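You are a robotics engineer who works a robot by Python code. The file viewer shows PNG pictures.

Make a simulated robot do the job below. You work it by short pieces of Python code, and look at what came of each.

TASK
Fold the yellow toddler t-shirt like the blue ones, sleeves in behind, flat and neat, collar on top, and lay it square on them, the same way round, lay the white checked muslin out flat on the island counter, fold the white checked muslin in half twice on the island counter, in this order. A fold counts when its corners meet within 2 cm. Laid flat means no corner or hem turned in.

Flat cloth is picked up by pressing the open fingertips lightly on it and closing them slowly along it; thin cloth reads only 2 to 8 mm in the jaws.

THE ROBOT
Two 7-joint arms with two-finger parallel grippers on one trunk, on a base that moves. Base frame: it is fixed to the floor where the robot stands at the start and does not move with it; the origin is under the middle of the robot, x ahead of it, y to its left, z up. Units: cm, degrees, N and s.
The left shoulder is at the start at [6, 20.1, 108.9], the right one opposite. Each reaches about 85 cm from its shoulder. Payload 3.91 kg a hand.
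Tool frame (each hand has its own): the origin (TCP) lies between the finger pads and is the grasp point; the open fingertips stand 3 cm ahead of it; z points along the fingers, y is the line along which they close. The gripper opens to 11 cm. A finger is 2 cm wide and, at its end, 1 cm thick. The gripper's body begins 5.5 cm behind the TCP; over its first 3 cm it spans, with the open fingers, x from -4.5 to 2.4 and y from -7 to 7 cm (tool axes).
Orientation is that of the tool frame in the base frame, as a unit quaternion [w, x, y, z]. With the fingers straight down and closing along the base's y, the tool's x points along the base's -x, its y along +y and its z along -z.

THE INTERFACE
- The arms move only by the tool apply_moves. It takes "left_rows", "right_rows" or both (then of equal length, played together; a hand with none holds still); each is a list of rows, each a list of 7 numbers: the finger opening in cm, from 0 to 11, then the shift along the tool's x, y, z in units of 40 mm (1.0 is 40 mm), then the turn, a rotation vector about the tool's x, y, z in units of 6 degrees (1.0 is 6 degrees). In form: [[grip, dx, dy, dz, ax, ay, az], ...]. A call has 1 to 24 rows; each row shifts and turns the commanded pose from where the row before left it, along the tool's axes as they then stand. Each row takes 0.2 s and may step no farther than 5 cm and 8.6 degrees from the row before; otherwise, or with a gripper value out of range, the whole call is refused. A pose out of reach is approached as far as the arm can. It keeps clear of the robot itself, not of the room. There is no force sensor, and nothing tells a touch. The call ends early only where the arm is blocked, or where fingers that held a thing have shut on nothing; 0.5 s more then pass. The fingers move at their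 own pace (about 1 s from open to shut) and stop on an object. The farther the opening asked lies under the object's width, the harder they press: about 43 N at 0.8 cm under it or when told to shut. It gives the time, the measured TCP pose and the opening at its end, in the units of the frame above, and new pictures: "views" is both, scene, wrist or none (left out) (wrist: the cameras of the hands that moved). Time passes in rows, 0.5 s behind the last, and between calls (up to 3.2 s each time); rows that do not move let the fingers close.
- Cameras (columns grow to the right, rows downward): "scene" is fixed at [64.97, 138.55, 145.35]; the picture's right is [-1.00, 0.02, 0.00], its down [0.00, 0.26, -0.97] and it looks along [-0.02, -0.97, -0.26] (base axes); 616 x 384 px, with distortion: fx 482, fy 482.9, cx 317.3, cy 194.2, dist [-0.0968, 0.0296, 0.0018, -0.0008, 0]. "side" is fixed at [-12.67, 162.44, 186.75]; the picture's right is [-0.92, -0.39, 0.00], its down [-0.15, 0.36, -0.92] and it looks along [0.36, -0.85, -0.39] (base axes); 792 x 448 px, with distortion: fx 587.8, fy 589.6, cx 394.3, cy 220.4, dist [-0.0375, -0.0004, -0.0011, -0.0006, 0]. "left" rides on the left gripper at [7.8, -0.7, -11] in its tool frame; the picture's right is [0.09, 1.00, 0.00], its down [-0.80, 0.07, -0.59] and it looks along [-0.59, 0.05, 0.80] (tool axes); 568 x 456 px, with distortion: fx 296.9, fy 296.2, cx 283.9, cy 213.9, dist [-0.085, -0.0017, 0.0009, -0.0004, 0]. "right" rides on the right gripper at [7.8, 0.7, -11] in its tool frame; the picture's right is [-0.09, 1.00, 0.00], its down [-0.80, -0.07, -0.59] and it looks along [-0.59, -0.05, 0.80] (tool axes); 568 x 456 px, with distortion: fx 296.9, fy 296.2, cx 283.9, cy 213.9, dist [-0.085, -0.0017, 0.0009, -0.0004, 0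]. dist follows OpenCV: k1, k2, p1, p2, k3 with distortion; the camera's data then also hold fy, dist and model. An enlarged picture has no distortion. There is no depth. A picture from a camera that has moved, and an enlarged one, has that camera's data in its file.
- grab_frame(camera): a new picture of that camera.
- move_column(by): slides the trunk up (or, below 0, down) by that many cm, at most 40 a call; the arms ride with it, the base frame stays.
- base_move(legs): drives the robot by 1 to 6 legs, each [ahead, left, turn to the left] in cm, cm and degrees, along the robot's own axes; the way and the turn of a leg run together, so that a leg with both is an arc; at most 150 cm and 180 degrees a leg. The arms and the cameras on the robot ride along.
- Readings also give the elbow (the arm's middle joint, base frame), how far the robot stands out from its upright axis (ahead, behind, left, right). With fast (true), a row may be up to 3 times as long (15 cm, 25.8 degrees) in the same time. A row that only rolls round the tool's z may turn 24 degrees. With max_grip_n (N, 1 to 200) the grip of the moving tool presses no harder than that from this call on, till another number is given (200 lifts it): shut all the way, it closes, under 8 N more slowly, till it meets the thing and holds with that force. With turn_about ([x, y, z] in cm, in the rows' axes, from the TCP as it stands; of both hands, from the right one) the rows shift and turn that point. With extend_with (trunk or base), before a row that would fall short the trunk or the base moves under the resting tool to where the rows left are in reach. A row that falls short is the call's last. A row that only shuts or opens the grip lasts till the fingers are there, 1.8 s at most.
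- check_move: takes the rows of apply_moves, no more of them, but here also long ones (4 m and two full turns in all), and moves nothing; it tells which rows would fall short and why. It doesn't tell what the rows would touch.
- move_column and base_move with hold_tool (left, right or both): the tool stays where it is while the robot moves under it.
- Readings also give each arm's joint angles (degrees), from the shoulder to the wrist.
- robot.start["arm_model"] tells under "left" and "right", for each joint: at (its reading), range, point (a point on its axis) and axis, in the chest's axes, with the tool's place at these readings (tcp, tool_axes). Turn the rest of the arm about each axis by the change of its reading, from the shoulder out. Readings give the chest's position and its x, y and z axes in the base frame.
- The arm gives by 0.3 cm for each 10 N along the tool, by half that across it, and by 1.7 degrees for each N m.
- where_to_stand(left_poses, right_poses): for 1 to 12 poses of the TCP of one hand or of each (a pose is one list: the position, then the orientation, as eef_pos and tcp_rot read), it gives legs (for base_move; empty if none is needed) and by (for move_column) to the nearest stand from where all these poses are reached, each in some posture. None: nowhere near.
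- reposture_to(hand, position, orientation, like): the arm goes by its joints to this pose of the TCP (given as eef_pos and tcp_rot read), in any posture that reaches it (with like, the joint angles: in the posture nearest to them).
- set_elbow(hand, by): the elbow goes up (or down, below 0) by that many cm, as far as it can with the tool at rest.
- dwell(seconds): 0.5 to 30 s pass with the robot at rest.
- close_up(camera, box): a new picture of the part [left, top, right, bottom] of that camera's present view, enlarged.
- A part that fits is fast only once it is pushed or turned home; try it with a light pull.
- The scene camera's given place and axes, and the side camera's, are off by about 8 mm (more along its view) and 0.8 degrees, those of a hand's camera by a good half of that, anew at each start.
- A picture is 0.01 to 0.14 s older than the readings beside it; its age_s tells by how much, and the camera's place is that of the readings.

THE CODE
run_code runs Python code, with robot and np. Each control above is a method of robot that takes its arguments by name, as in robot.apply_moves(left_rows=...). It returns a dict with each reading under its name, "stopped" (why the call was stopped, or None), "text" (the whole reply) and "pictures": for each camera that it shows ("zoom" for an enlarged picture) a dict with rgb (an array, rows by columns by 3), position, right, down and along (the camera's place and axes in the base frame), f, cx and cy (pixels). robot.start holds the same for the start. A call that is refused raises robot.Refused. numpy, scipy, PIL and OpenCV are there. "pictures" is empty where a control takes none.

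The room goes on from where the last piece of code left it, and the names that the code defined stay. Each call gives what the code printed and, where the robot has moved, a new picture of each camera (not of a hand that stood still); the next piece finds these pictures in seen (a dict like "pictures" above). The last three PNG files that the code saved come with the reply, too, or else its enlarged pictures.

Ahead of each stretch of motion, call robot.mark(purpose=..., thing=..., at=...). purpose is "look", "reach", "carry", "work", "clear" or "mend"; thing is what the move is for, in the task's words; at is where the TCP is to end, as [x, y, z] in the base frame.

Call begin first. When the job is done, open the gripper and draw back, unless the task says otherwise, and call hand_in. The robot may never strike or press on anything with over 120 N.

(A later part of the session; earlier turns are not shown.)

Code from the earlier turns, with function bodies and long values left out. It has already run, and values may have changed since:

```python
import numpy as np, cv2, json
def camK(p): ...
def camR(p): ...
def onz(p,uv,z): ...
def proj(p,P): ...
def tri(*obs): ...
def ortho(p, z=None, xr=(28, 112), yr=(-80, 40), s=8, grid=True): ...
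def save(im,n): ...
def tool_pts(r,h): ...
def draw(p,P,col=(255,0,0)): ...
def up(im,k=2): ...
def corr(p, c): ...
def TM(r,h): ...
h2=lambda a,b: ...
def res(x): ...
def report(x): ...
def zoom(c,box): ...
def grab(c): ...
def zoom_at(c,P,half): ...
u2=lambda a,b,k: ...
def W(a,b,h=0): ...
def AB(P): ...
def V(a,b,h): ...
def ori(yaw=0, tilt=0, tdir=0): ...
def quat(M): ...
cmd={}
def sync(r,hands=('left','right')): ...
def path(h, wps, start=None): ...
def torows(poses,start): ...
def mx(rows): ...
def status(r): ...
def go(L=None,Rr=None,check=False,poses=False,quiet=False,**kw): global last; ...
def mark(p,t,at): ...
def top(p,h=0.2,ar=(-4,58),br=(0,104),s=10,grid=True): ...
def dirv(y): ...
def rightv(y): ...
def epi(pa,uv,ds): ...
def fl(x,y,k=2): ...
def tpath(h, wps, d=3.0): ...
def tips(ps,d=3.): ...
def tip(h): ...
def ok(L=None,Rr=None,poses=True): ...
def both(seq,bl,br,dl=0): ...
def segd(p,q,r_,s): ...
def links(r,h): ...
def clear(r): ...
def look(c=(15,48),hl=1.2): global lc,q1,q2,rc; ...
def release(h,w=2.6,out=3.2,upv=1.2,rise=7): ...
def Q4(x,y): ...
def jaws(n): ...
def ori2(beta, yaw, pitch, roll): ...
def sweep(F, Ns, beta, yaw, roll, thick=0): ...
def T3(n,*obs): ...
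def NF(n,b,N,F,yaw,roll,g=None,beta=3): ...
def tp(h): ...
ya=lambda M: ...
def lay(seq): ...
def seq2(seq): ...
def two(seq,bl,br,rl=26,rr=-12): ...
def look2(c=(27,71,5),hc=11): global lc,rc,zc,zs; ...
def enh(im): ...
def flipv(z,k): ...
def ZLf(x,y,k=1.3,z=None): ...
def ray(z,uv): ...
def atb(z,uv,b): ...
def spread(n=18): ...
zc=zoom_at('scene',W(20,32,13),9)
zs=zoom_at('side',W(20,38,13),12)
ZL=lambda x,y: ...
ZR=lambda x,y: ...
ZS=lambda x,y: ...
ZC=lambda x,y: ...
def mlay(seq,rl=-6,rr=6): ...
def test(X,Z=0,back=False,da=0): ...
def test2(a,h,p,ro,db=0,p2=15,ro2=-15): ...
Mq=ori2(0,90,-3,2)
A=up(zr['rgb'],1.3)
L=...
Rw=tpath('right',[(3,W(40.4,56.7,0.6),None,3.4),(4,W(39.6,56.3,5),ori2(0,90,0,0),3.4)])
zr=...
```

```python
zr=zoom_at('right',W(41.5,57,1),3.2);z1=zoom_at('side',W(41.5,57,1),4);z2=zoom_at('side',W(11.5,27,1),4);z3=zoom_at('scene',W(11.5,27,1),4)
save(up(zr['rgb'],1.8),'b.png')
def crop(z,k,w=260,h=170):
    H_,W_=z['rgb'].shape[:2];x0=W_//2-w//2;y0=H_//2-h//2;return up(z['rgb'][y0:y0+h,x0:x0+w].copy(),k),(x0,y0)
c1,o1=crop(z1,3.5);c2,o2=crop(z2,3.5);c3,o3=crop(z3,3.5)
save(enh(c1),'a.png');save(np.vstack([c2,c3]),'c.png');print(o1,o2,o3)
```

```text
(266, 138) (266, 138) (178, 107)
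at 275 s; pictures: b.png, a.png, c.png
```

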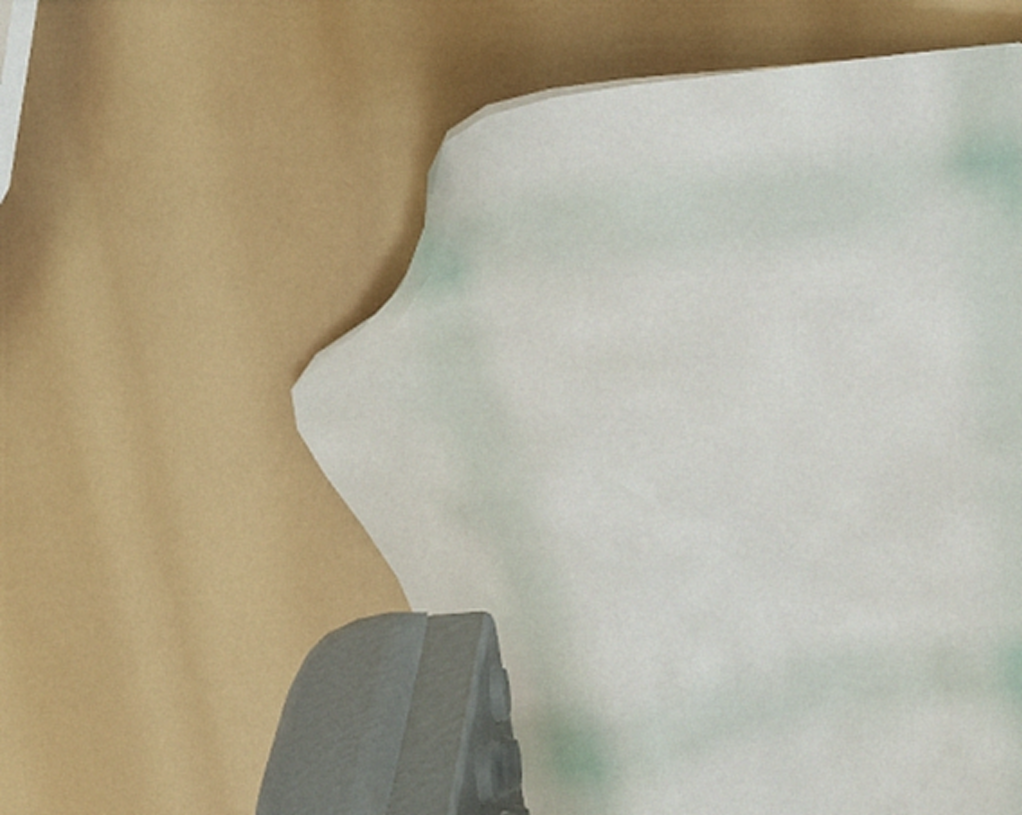

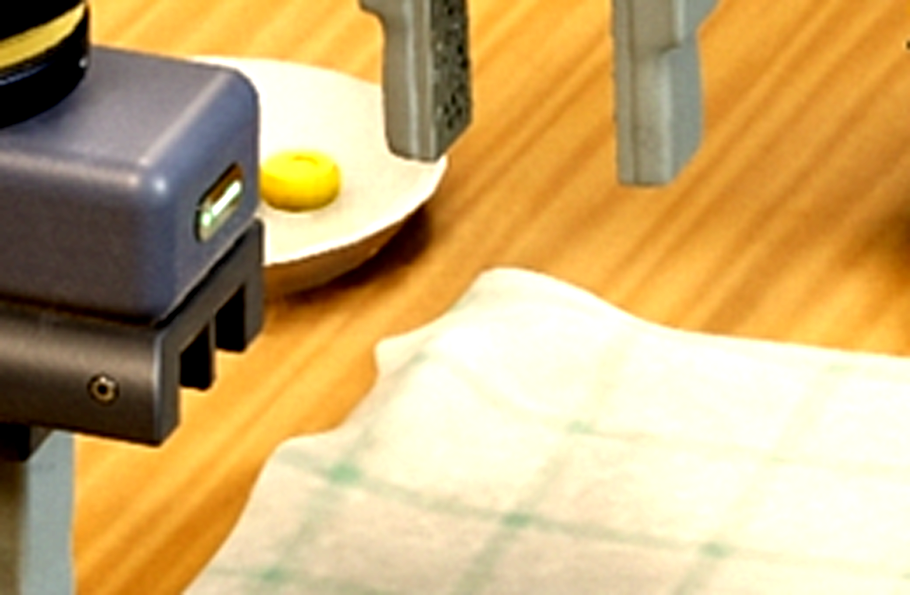

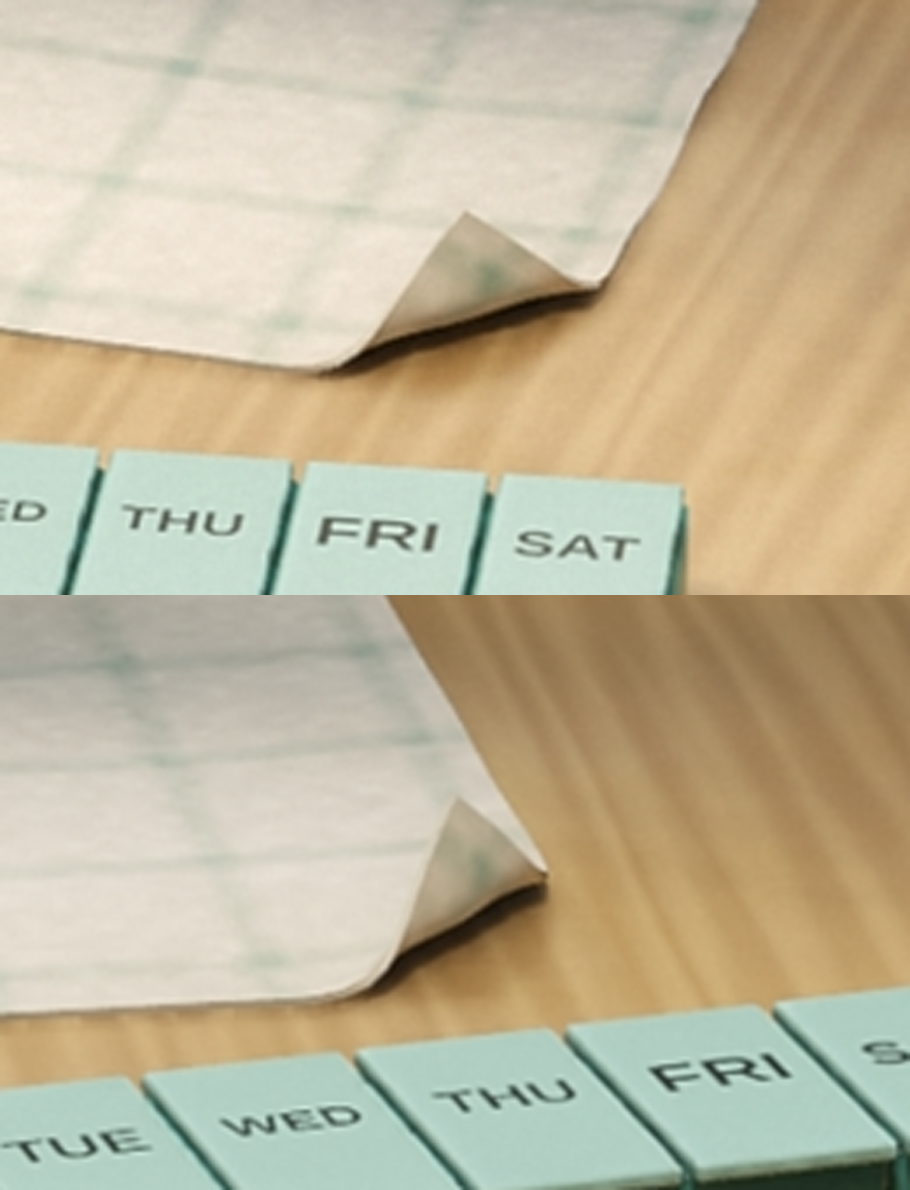

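```python
Cp=lambda z,o,x,y,k=3.5:(z,(o[0]+(x+.5)/k-.5,o[1]+(y+.5)/k-.5))
T3('S tip',Cp(z2,o2,465,211),Cp(z3,o3,458,201))
T3('S base near',Cp(z2,o2,600,287),Cp(z3,o3,547,280))
T3('S base left',Cp(z2,o2,335,368),Cp(z3,o3,370,392))
ZR=lambda x,y:(zr,u2(x,y,1.8))
T3('arch',ZR(460,120),Cp(z1,o1,490,268));T3('bump',ZR(292,392),Cp(z1,o1,377,345))
```

```text
S tip [11.55 27.27  2.49] [0.02, 0.02]
S base near [ 9.79 29.05  0.44] [0.0, 0.0]
S base left [13.17 25.37  0.45] [0.01, 0.01]
arch [41.65 58.87  1.02] [0.07, 0.07]
bump [43.18 56.91  0.1 ] [0.11, 0.11]
at 275 s; pictures: none, as the robot has not moved
```

```python
Ms=ori2(0,-90,6,4)
L=tpath('left',[(7,W(15.5,30.5,4.2),Ms,0),(2,W(13.2,28.9,1.6),None,0),(2,W(11.7,27.4,1.35),None,0),(2,W(10.7,26.4,0.6),None,0),(1,W(10.55,26.25,0.3),None,0),(2,None,None,0),(3,W(11,26.5,5),None,0)])
if ok(L,None):
    mark('work','white checked muslin',L[-5][0])
    r=go(L,None,poses=True)
    look2((24,40,1),24)
    zl=zoom_at('left',W(11,27,1),6);z3=zoom_at('scene',W(41.5,57,1),4);c3,o3=crop(z3,3.5)
    save(up(zl['rgb'],1.5),'b.png');save(c3,'c.png')
```

```text
left 19 rows, max step (4.93, 0.71)
every row is in reach
left ab [10.88 26.44  7.98] err [0.2  0.15 0.  ] ang 0.3 w 0.0 q [10, 23, 18, 124, -42, 37, -50] elb [-9. 11. 51.]
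right ab [39.6  56.45  7.8 ] err [ 0.    0.15 -0.2 ] ang 0.3 w 3.4 q [-1, 72, 30, 36, -49, 84, -68] elb [10. 68. 32.]
t 279.0 stopped None chest z 110.89
at 279 s; pictures: scene, left, side, a.png, b.png, c.png
```

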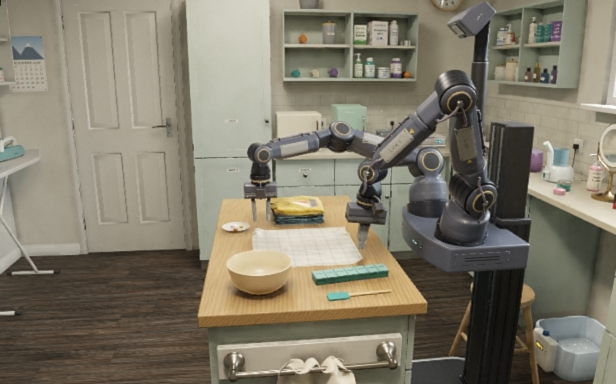

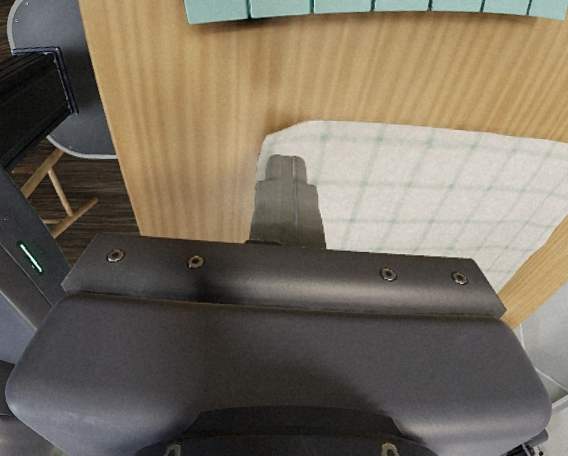

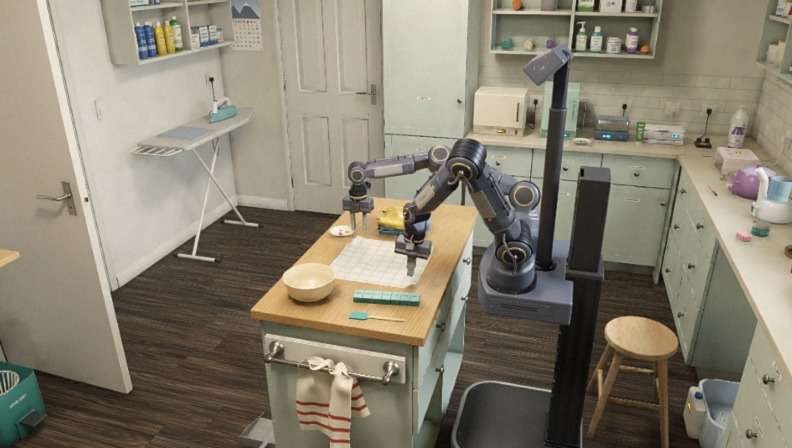

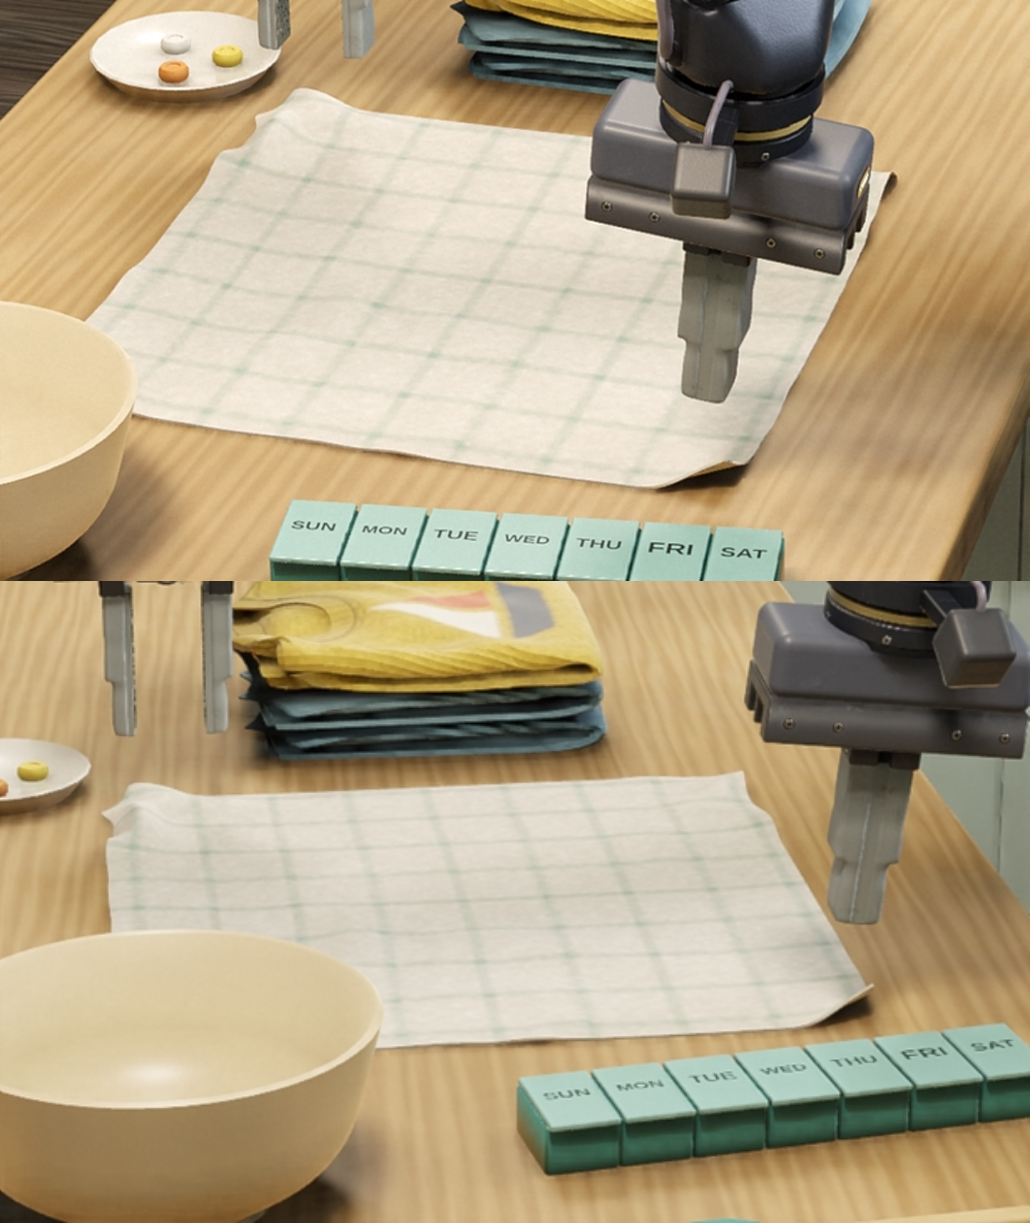

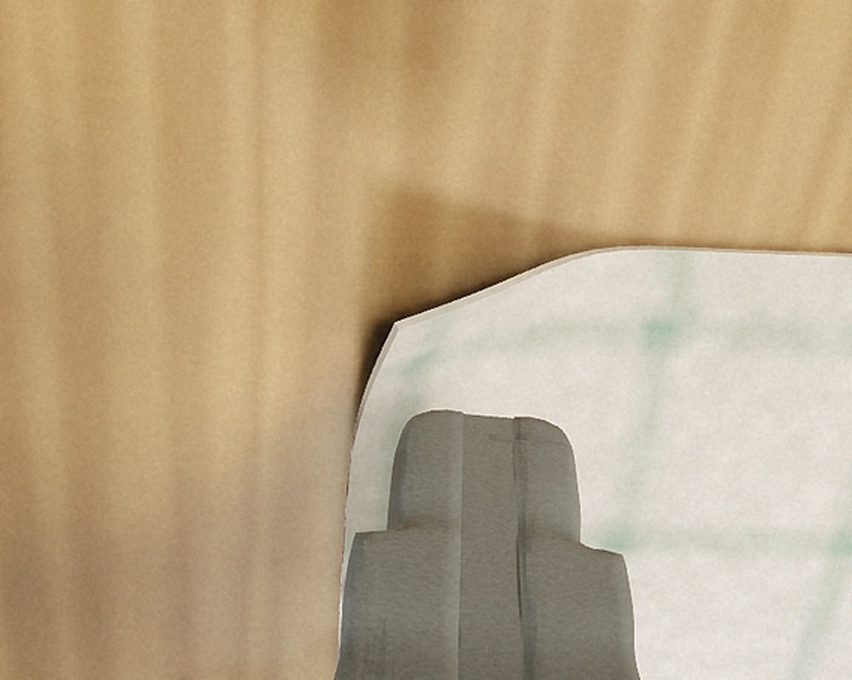

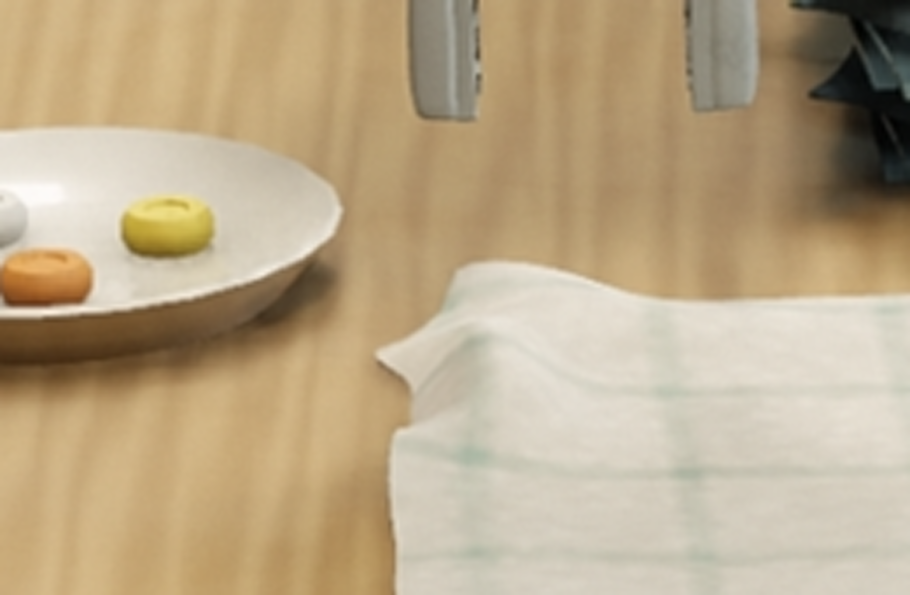

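```python
Mq=ori2(0,90,-3,0)
Rw=tpath('right',[(3,W(39.4,57.9,1.4),Mq,3.4),(1,W(38.9,57.8,1.22),None,3.4),(1,W(38.5,57.7,0.97),None,3.4),(1,W(38.25,57.6,0.68),None,3.4),(1,W(38.2,57.6,0.62),None,3.4)])
if ok(None,Rw):
    mark('work','white checked muslin',Rw[-1][0])
    r=go(None,Rw,poses=True)
    zr=zoom_at('right',W(41,57.5,.6),4);z3=zoom_at('scene',W(41.5,57,1),4);c3,o3=crop(z3,3.5)
    save(up(zr['rgb'],1.6),'b.png');save(c3,'c.png')
```

```text
right 7 rows, max step (1.84, 1.0)
every row is in reach
left ab [10.83 26.48  8.  ] err [0.14 0.19 0.02] ang 0.3 w 0.0 q [10, 23, 19, 124, -42, 37, -50] elb [-9. 11. 51.]
right ab [38.45 57.79  3.58] err [ 0.09  0.19 -0.03] ang 0.5 w 3.4 q [2, 74, 29, 39, -48, 81, -68] elb [11. 69. 30.]
t 280.6 stopped None chest z 110.9
at 281 s; pictures: scene, right, side, b.png, c.png
```

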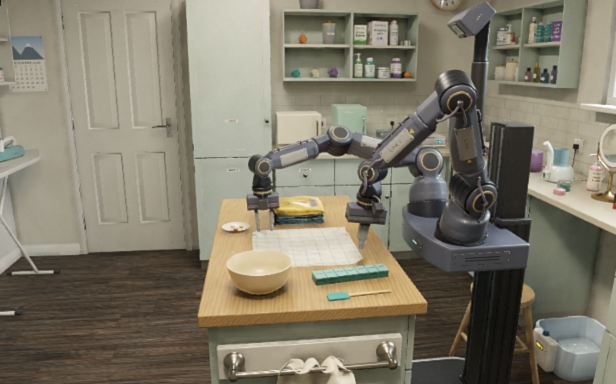

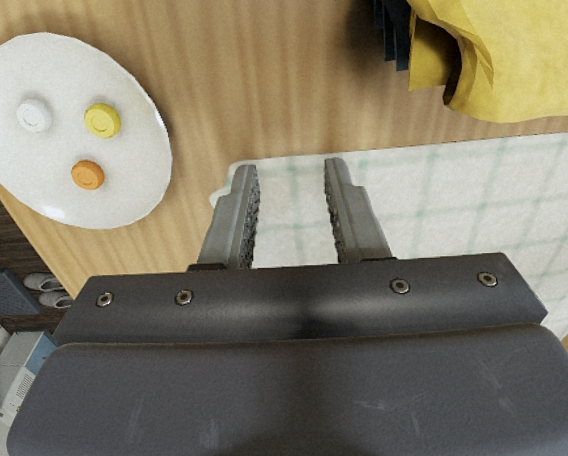

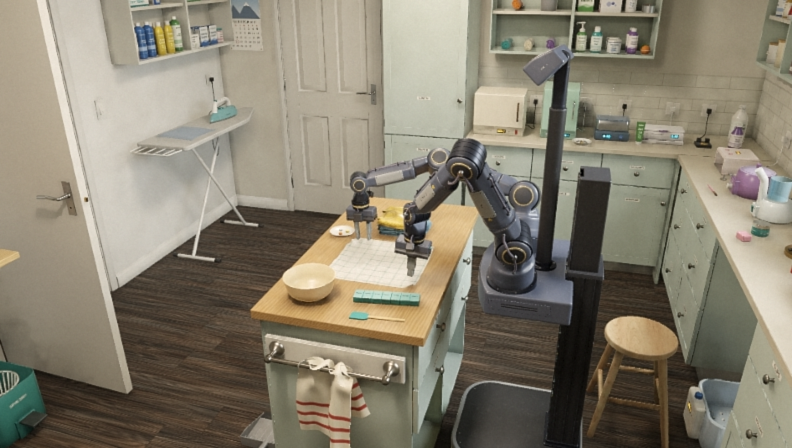

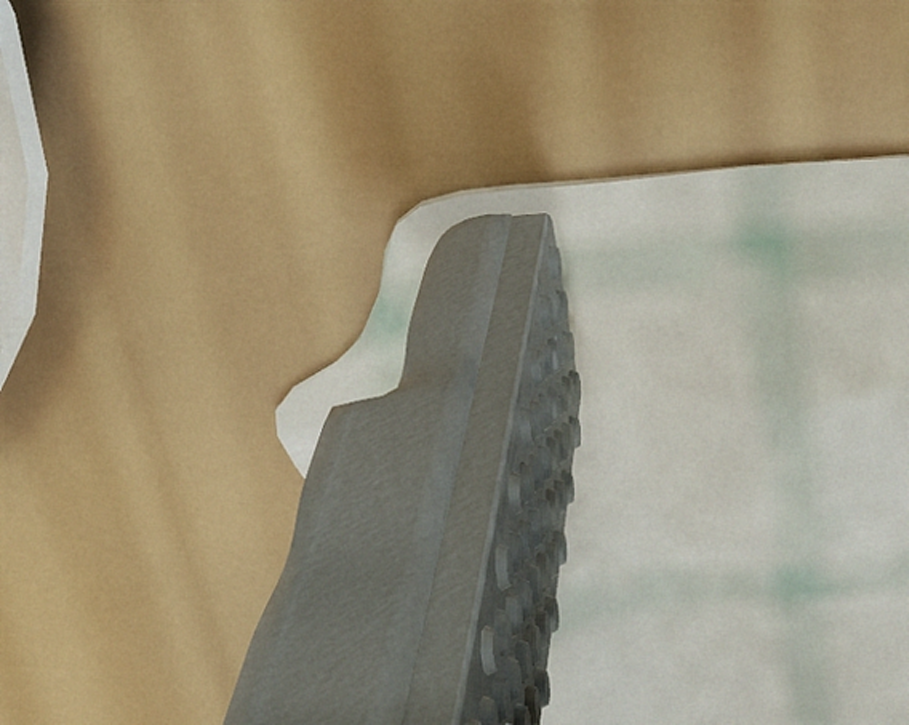

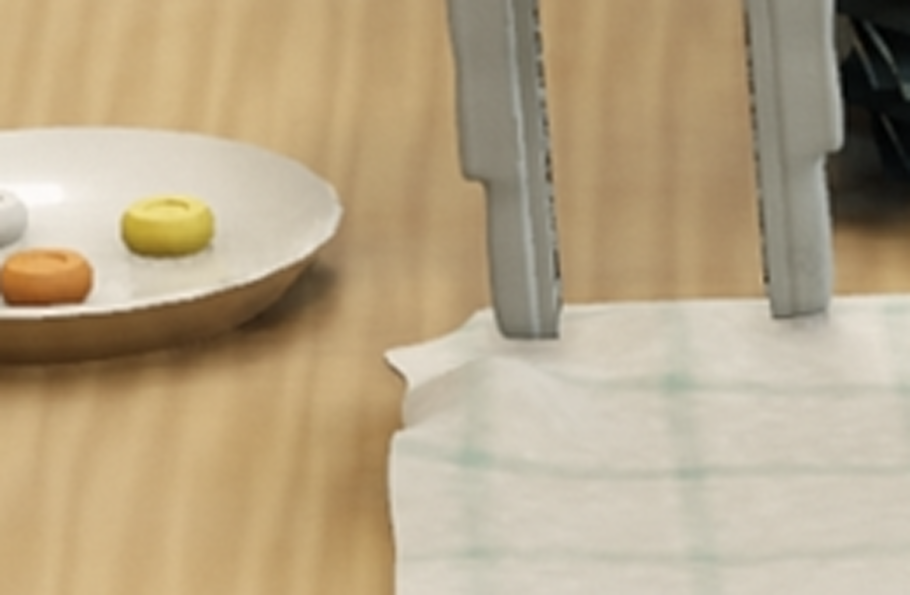

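```python
print(tip('left'),tip('right'),cmd['left'][2],cmd['right'][2])
rc=grab('right');zs=zoom_at('side',W(40,45,1),20)
save(np.hstack([top(rc,.45,(34,52),(48,66),36),top(rc,1.8,(34,52),(48,66),36)]),'b.png')
save(top(zs,.45,(32,50),(22,64),28),'c.png')
for a,p,ro in ((42.4,-3,0),(42.4,-3,-5),(42.4,-2,-3),(42.0,-3,0)):
    Rw=tpath('right',[(2,W(39,57,2.5),None,2.8),(3,W(a,55.3,2.2),ori2(0,90,p,ro),2.8),(2,W(a,55.3,.5),None,2.8)])
    print(a,p,ro,robot.check_move(right_rows=torows(Rw,cmd['right']))['text'][:120])
```

```text
[11.16 26.7   5.03] [38.3  57.81  0.59] 0.0 3.4
42.4 -3 0 right hand would fall short: row 5 (row 5: joint 4 at its end (1 is at the shoulder); short by 0.9 cm and 0.0 degrees; n
42.4 -3 -5 right hand would fall short: row 5 (row 5: joint 4 at its end (1 is at the shoulder); short by 0.6 cm and 1.0 degrees; n
42.4 -2 -3 every row is in reach
42.0 -3 0 right hand would fall short: row 5 (row 5: joint 4 at its end (1 is at the shoulder); short by 0.5 cm and 0.0 degrees; n
at 281 s; pictures: scene, side, b.png, c.png
```

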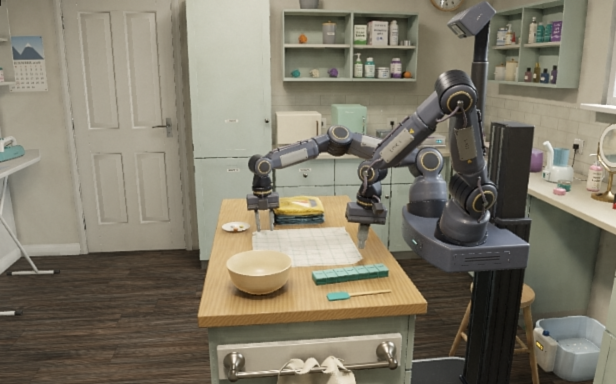

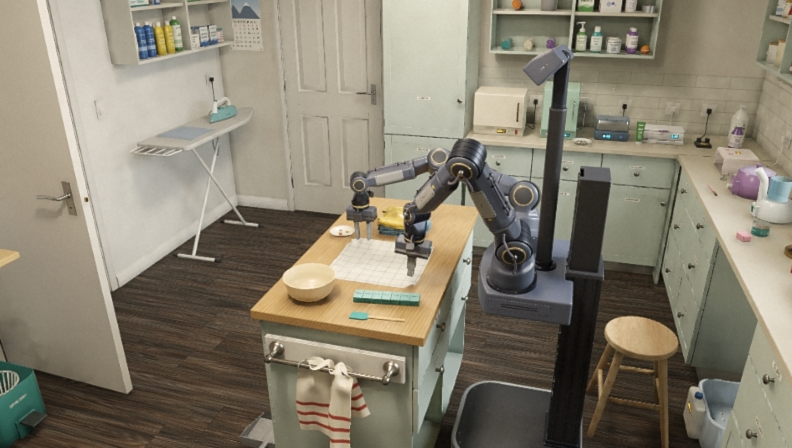

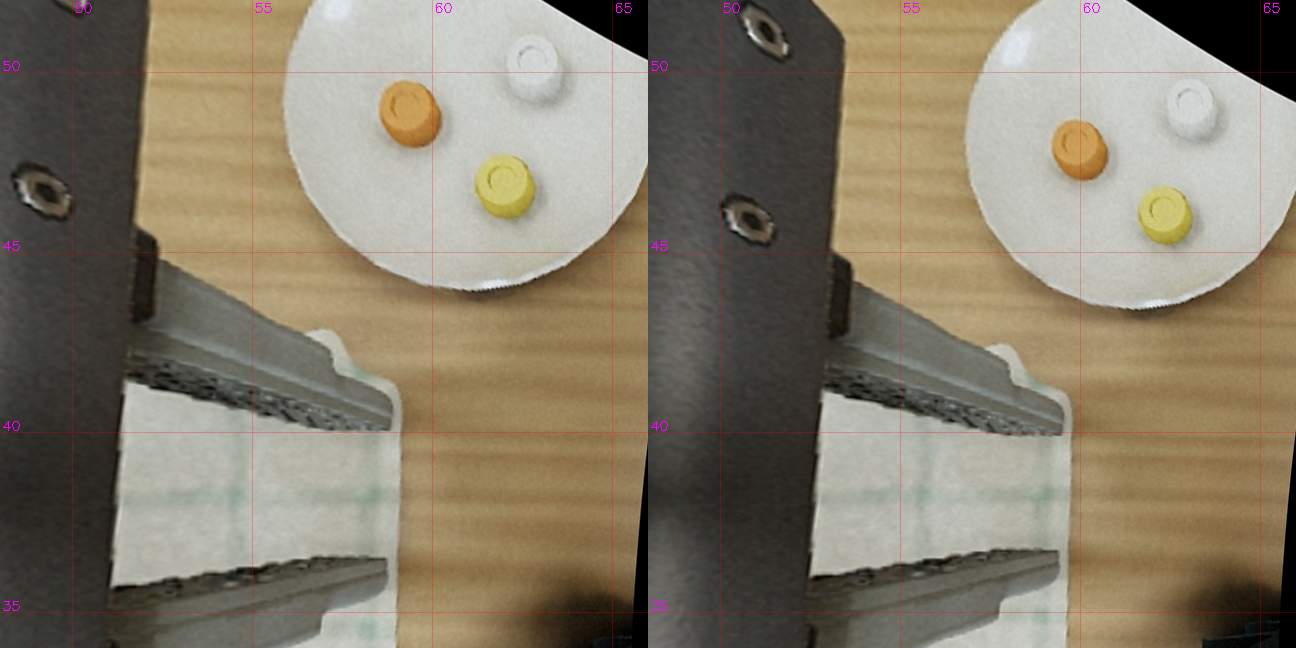

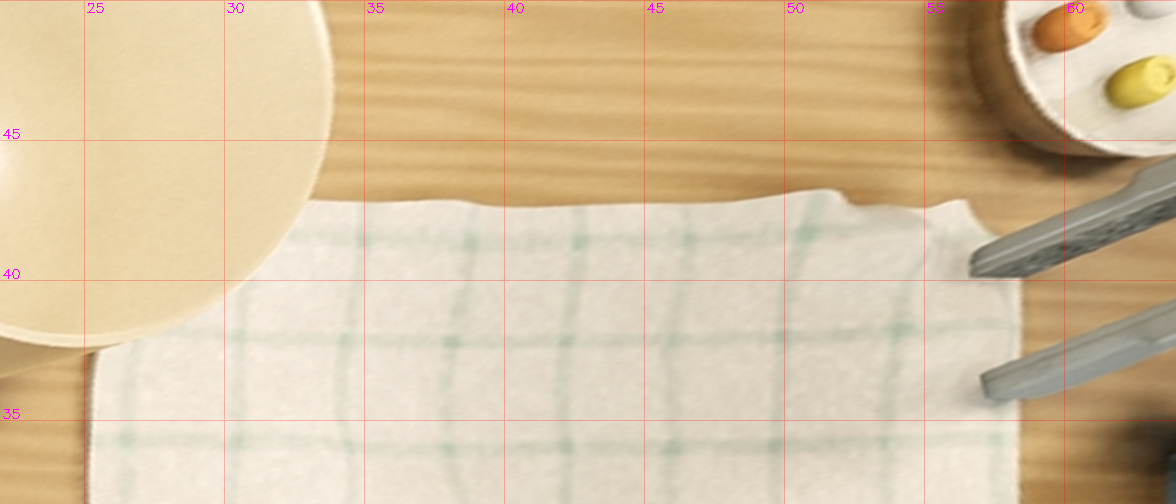

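```python
Ms=ori2(0,-90,3,4)
L=tpath('left',[(5,W(12.6,41.8,2.2),Ms,0),(2,W(12.4,41.9,0.33),None,0),(5,W(8.4,41.9,0.33),None,0),(2,W(9,41.5,4),None,0)])
Rw=tpath('right',[(3,W(38.3,57,3.5),None,3.0),(6,W(38.3,55.3,4.5),ori2(0,90,-3,0),3.0)])
if ok(L,Rw):
    mark('work','white checked muslin',L[-3][0])
    r=go(L,Rw,poses=True);print(clear(r))
    look2((22,42,1),24)
    save(np.hstack([top(rc,.45,(28,46),(46,64),36),top(zs,.45,(2,46),(20,64),648/44)[:648]]),'b.png')
```

```text
left 14 rows, max step (4.58, 0.6)
right 14 rows, max step (1.34, 0.0)
every row is in reach
left ab [ 9.04 41.36  6.97] err [ 0.19  0.06 -0.02] ang 0.2 w 0.0 q [-14, 37, 18, 118, -43, 41, -24] elb [-2. 20. 49.]
right ab [38.45 55.53  7.31] err [-0.01  0.23 -0.18] ang 0.4 w 2.99 q [-2, 73, 29, 36, -47, 86, -68] elb [11. 67. 32.]
t 284.4 stopped None chest z 110.89
(np.float64(26.4), (np.int64(1), np.int64(1)))
at 284 s; pictures: scene, right, left, side, a.png, b.png
```

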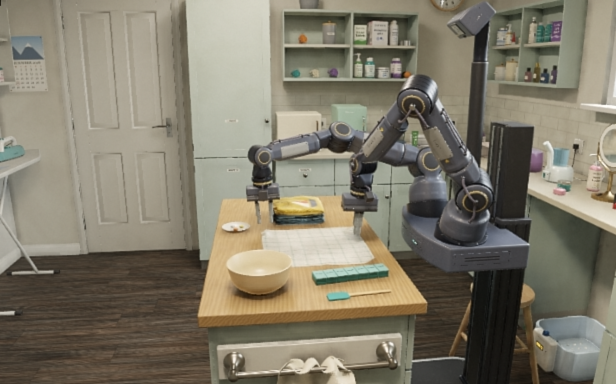

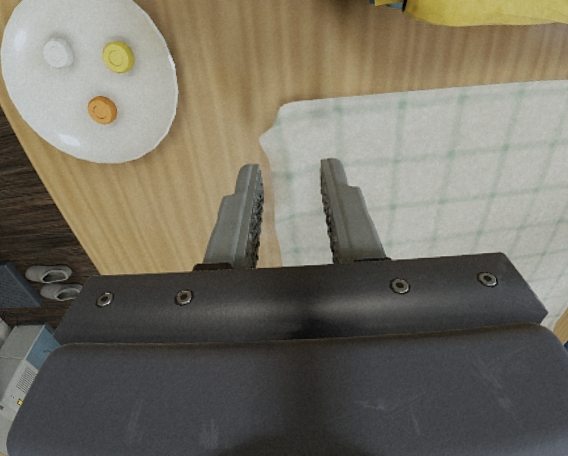

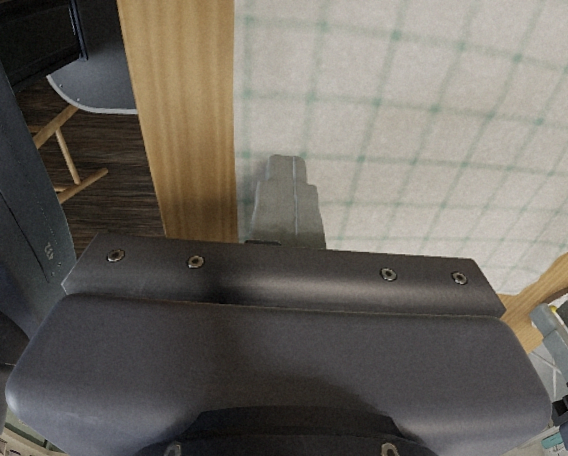

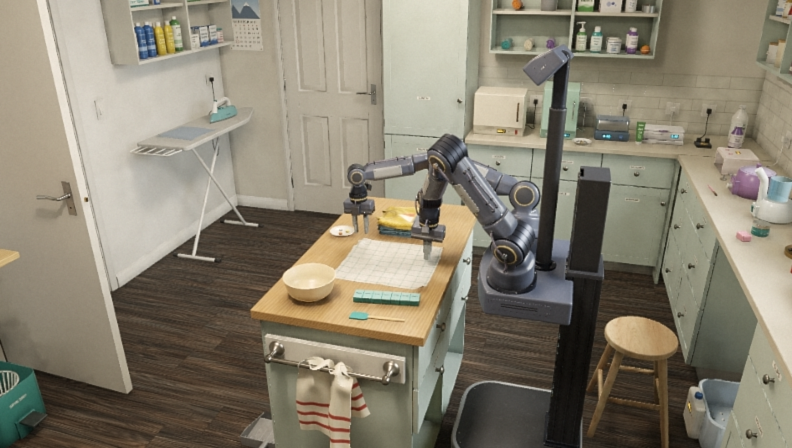

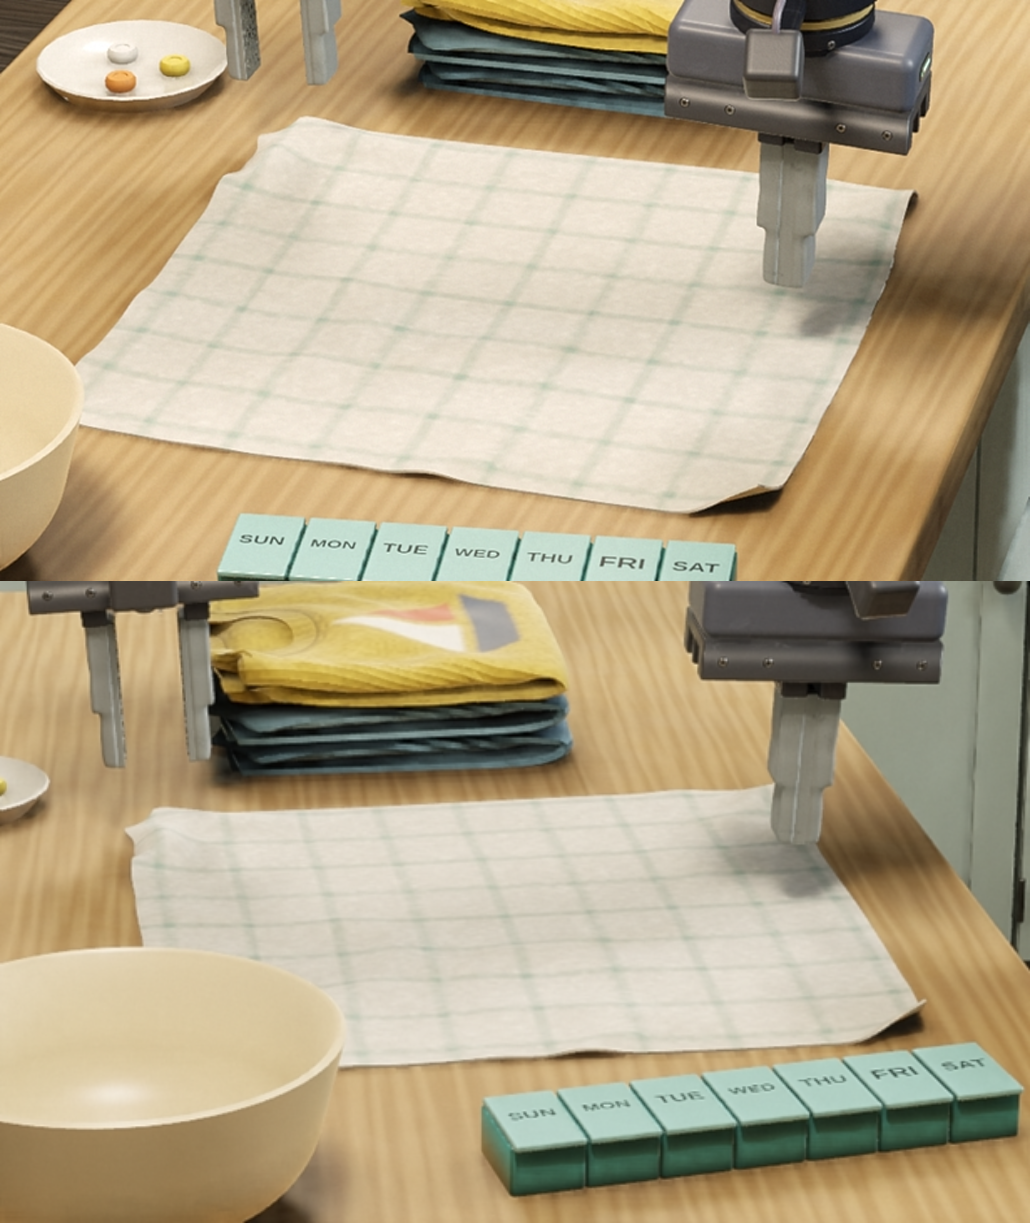

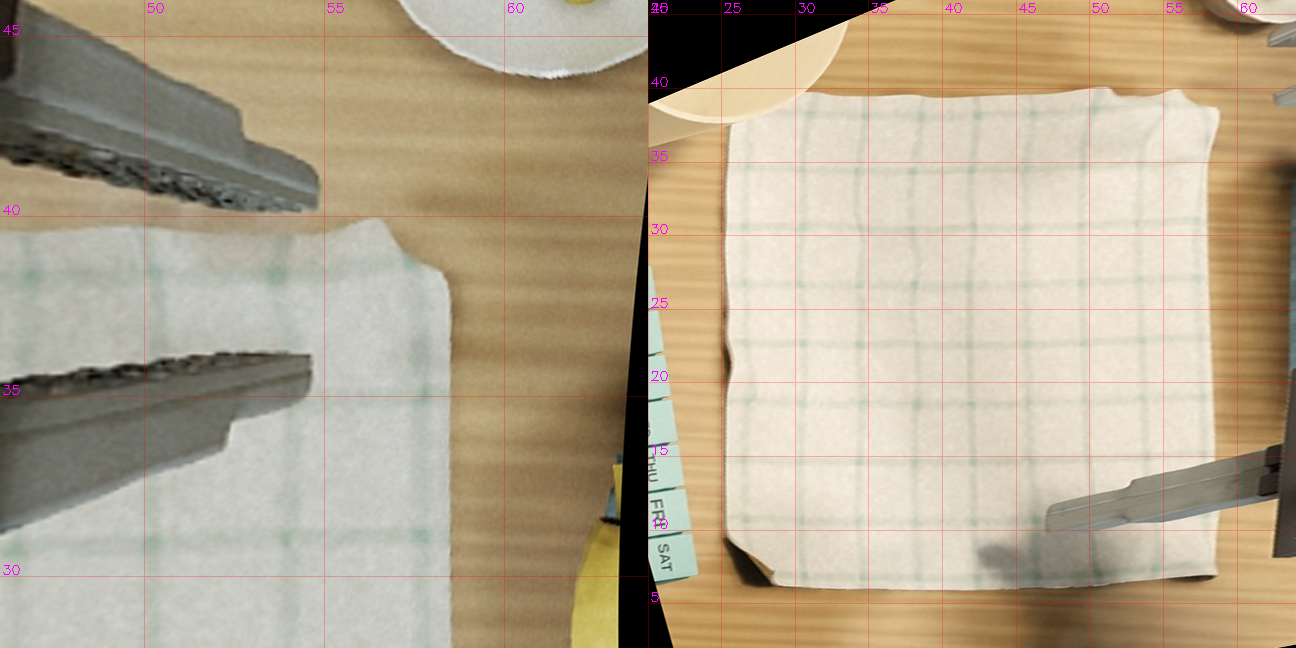

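```python
Ml=ori2(0,-90,-3,0);Mr=ori2(0,90,-3,0)
L=tpath('left',[(9,W(38.8,26.9,3.2),Ml,3.6),(3,W(38.8,26.9,0.22),None,3.6)])
Rw=tpath('right',[(9,W(39.1,54.6,3.2),Mr,3.0),(3,W(39.1,54.6,0.48),None,3.0)])
if ok(L,Rw):
    mark('reach','white checked muslin',Rw[-1][0])
    r=go(L,Rw,poses=True)
    zl=zoom_at('left',W(39,26.5,.5),4.5);zr=zoom_at('right',W(39,56,.5),4.5)
    save(np.hstack([up(zl['rgb'],1.3),up(zr['rgb'],1.3)]),'b.png')
```

```text
left 12 rows, max step (5.53, 0.8)
right 12 rows, max step (1.25, 0.0)
every row is in reach
Traceback (most recent call last):
  File "code128", line 6, in <module>
    r=go(L,Rw,poses=True)
  File "code12", line 62, in go
    elif m[0]>lim[0] or m[1]>lim[1]: raise ValueError(('step too long',h,m))
                                     ^^^^^^^^^^^^^^^^^^^^^^^^^^^^^^^^^^^^^^^
ValueError: ('step too long', 'left', (5.53, 0.8))
at 284 s; pictures: scene, side
```

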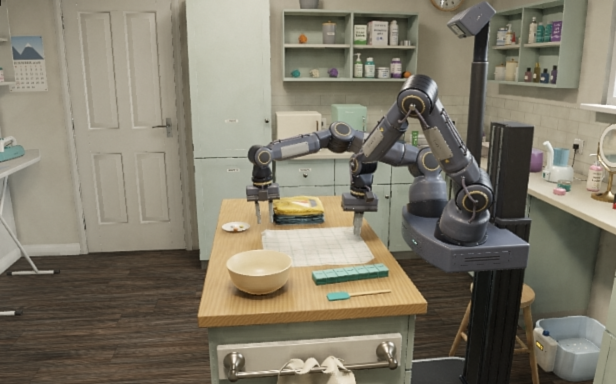

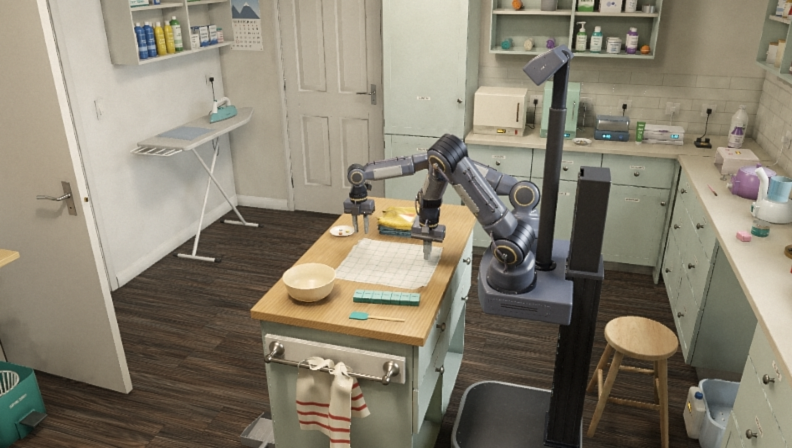

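```python
L=tpath('left',[(11,W(38.8,26.9,3.2),Ml,3.6),(3,W(38.8,26.9,0.22),None,3.6)])
Rw=tpath('right',[(11,W(39.1,54.6,3.2),Mr,3.0),(3,W(39.1,54.6,0.48),None,3.0)])
mark('reach','white checked muslin',Rw[-1][0])
r=go(L,Rw,poses=True)
zl=zoom_at('left',W(39,26.5,.5),4.5);zr=zoom_at('right',W(39,56,.5),4.5)
save(np.hstack([up(zl['rgb'],1.3),up(zr['rgb'],1.3)]),'b.png')
```

```text
left ab [39.15 26.98  3.47] err [0.19 0.08 0.26] ang 0.3 w 3.6 q [3, 72, 18, 38, -38, 78, -75] elb [10. 19. 32.]
right ab [39.31 54.79  3.36] err [ 0.05  0.19 -0.11] ang 0.6 w 2.99 q [-2, 78, 28, 32, -47, 83, -68] elb [11. 66. 29.]
t 287.5 stopped None chest z 110.87
at 288 s; pictures: scene, right, left, side, b.png
```

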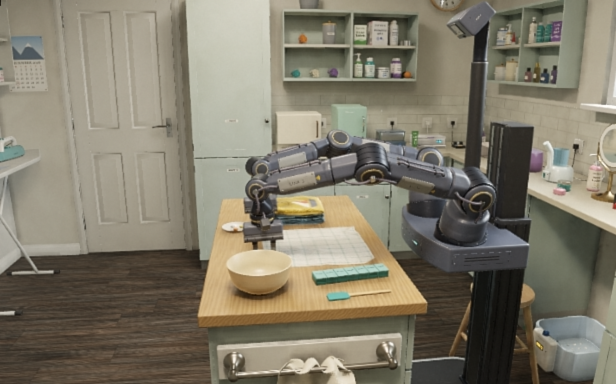

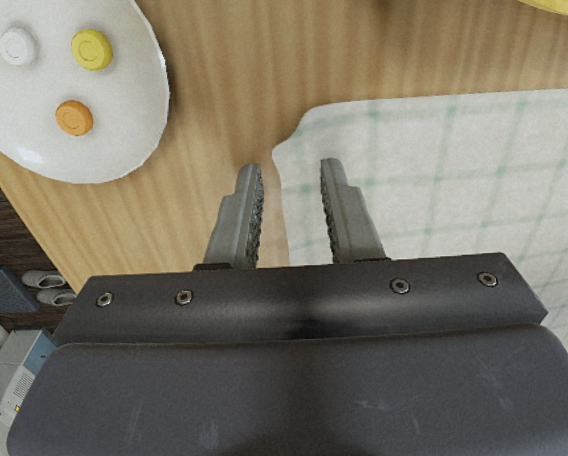

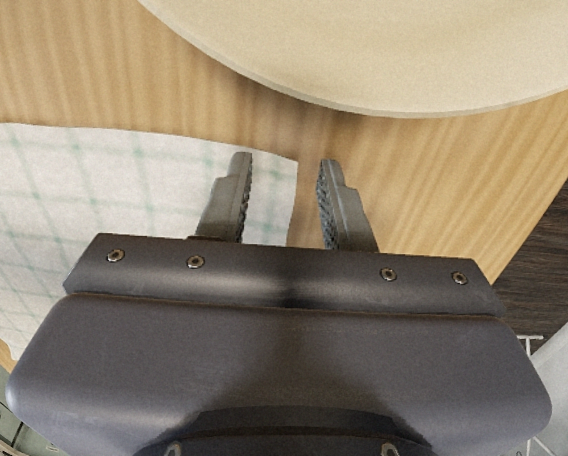

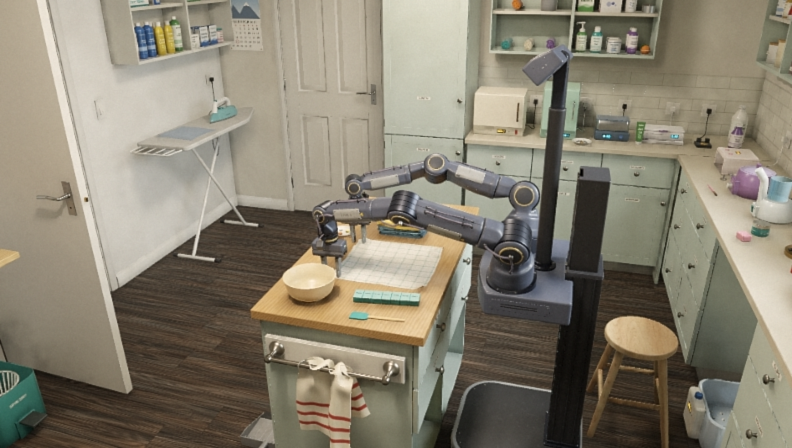

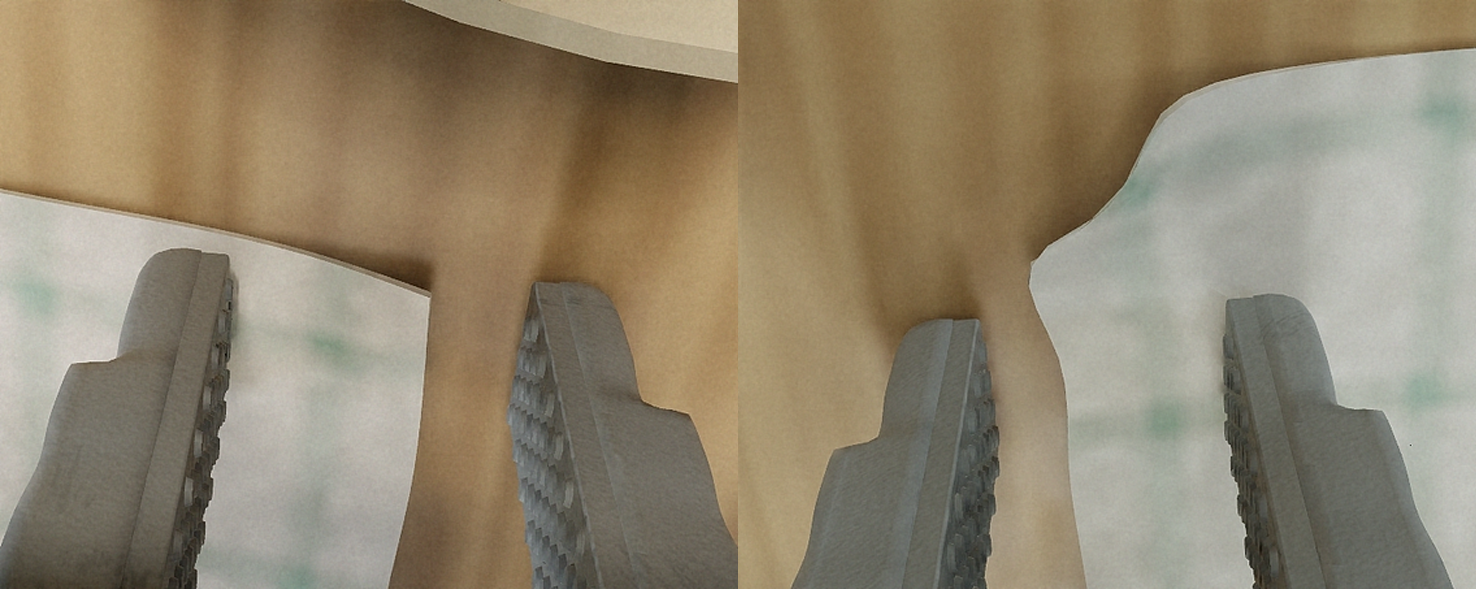

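```python
SMOOTH=False
Rw=tpath('right',[(6,W(37.9,54.6,0.5),None,0.6),(1,None,None,0.6)])
SMOOTH=True
mark('work','white checked muslin',Rw[-1][0])
r=go(None,Rw,poses=True)
zr=zoom_at('right',W(38,56,1),4);z1=zoom_at('side',W(38,56,1),4);c1,o1=crop(z1,3.5)
save(up(zr['rgb'],1.7),'b.png');save(c1,'c.png')
```

```text
time_s: 289.8
left_eef_pos: [78.01, 7.32, 92.25]
left_tcp_rot: [-0.015, 0.664, 0.747, -0.017]
left_gripper_width: 3.6
left_joint angles: [2.6, 71.6, 18.1, 38.1, -37.8, 78.6, -75.2]
left_elbow: [48.6, 11.7, 120.4]
right_eef_pos: [80.08, -20.41, 92.18]
right_tcp_rot: [0.02, 0.743, -0.668, -0.019]
right_gripper_width: 0.48
right_joint angles: [-0.7, 74.9, 28.0, 38.8, -46.8, 80.7, -65.8]
right_elbow: [54.5, -35.9, 119.3]
right joints allow a turn about the tool's z of: [250.0, -110.0]
trunk travel left (down, up): [-55.3, 3.7]
robot x, y, heading: [13.79, -17.78, 6.4]
stands out: [73.0, 29.0, 33.0, 31.0]
chest position: [13.94, -17.47, 110.85]
chest axes: [[0.9938, 0.1111, -0.0032], [-0.1111, 0.9938, -0.0002], [0.0032, 0.0005, 1.0]]
stopped in row 7 (right hand): the held thing left the tool; the commanded pose is now the measured one
left ab [39.2  26.96  3.47] err [0.24 0.06 0.26] ang 0.5 w 3.6 q [3, 72, 18, 38, -38, 79, -75] elb [10. 19. 32.]
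right ab [38.11 54.74  3.4 ] err [ 0.05  0.14 -0.09] ang 0.5 w 0.48 q [-1, 75, 28, 39, -47, 81, -66] elb [11. 67. 31.]
t 289.8 stopped stopped in row 7 (right hand): the held thing left the tool; the commanded pose is now the measured one chest z 110.85
at 290 s; pictures: scene, right, side, b.png, c.png
```

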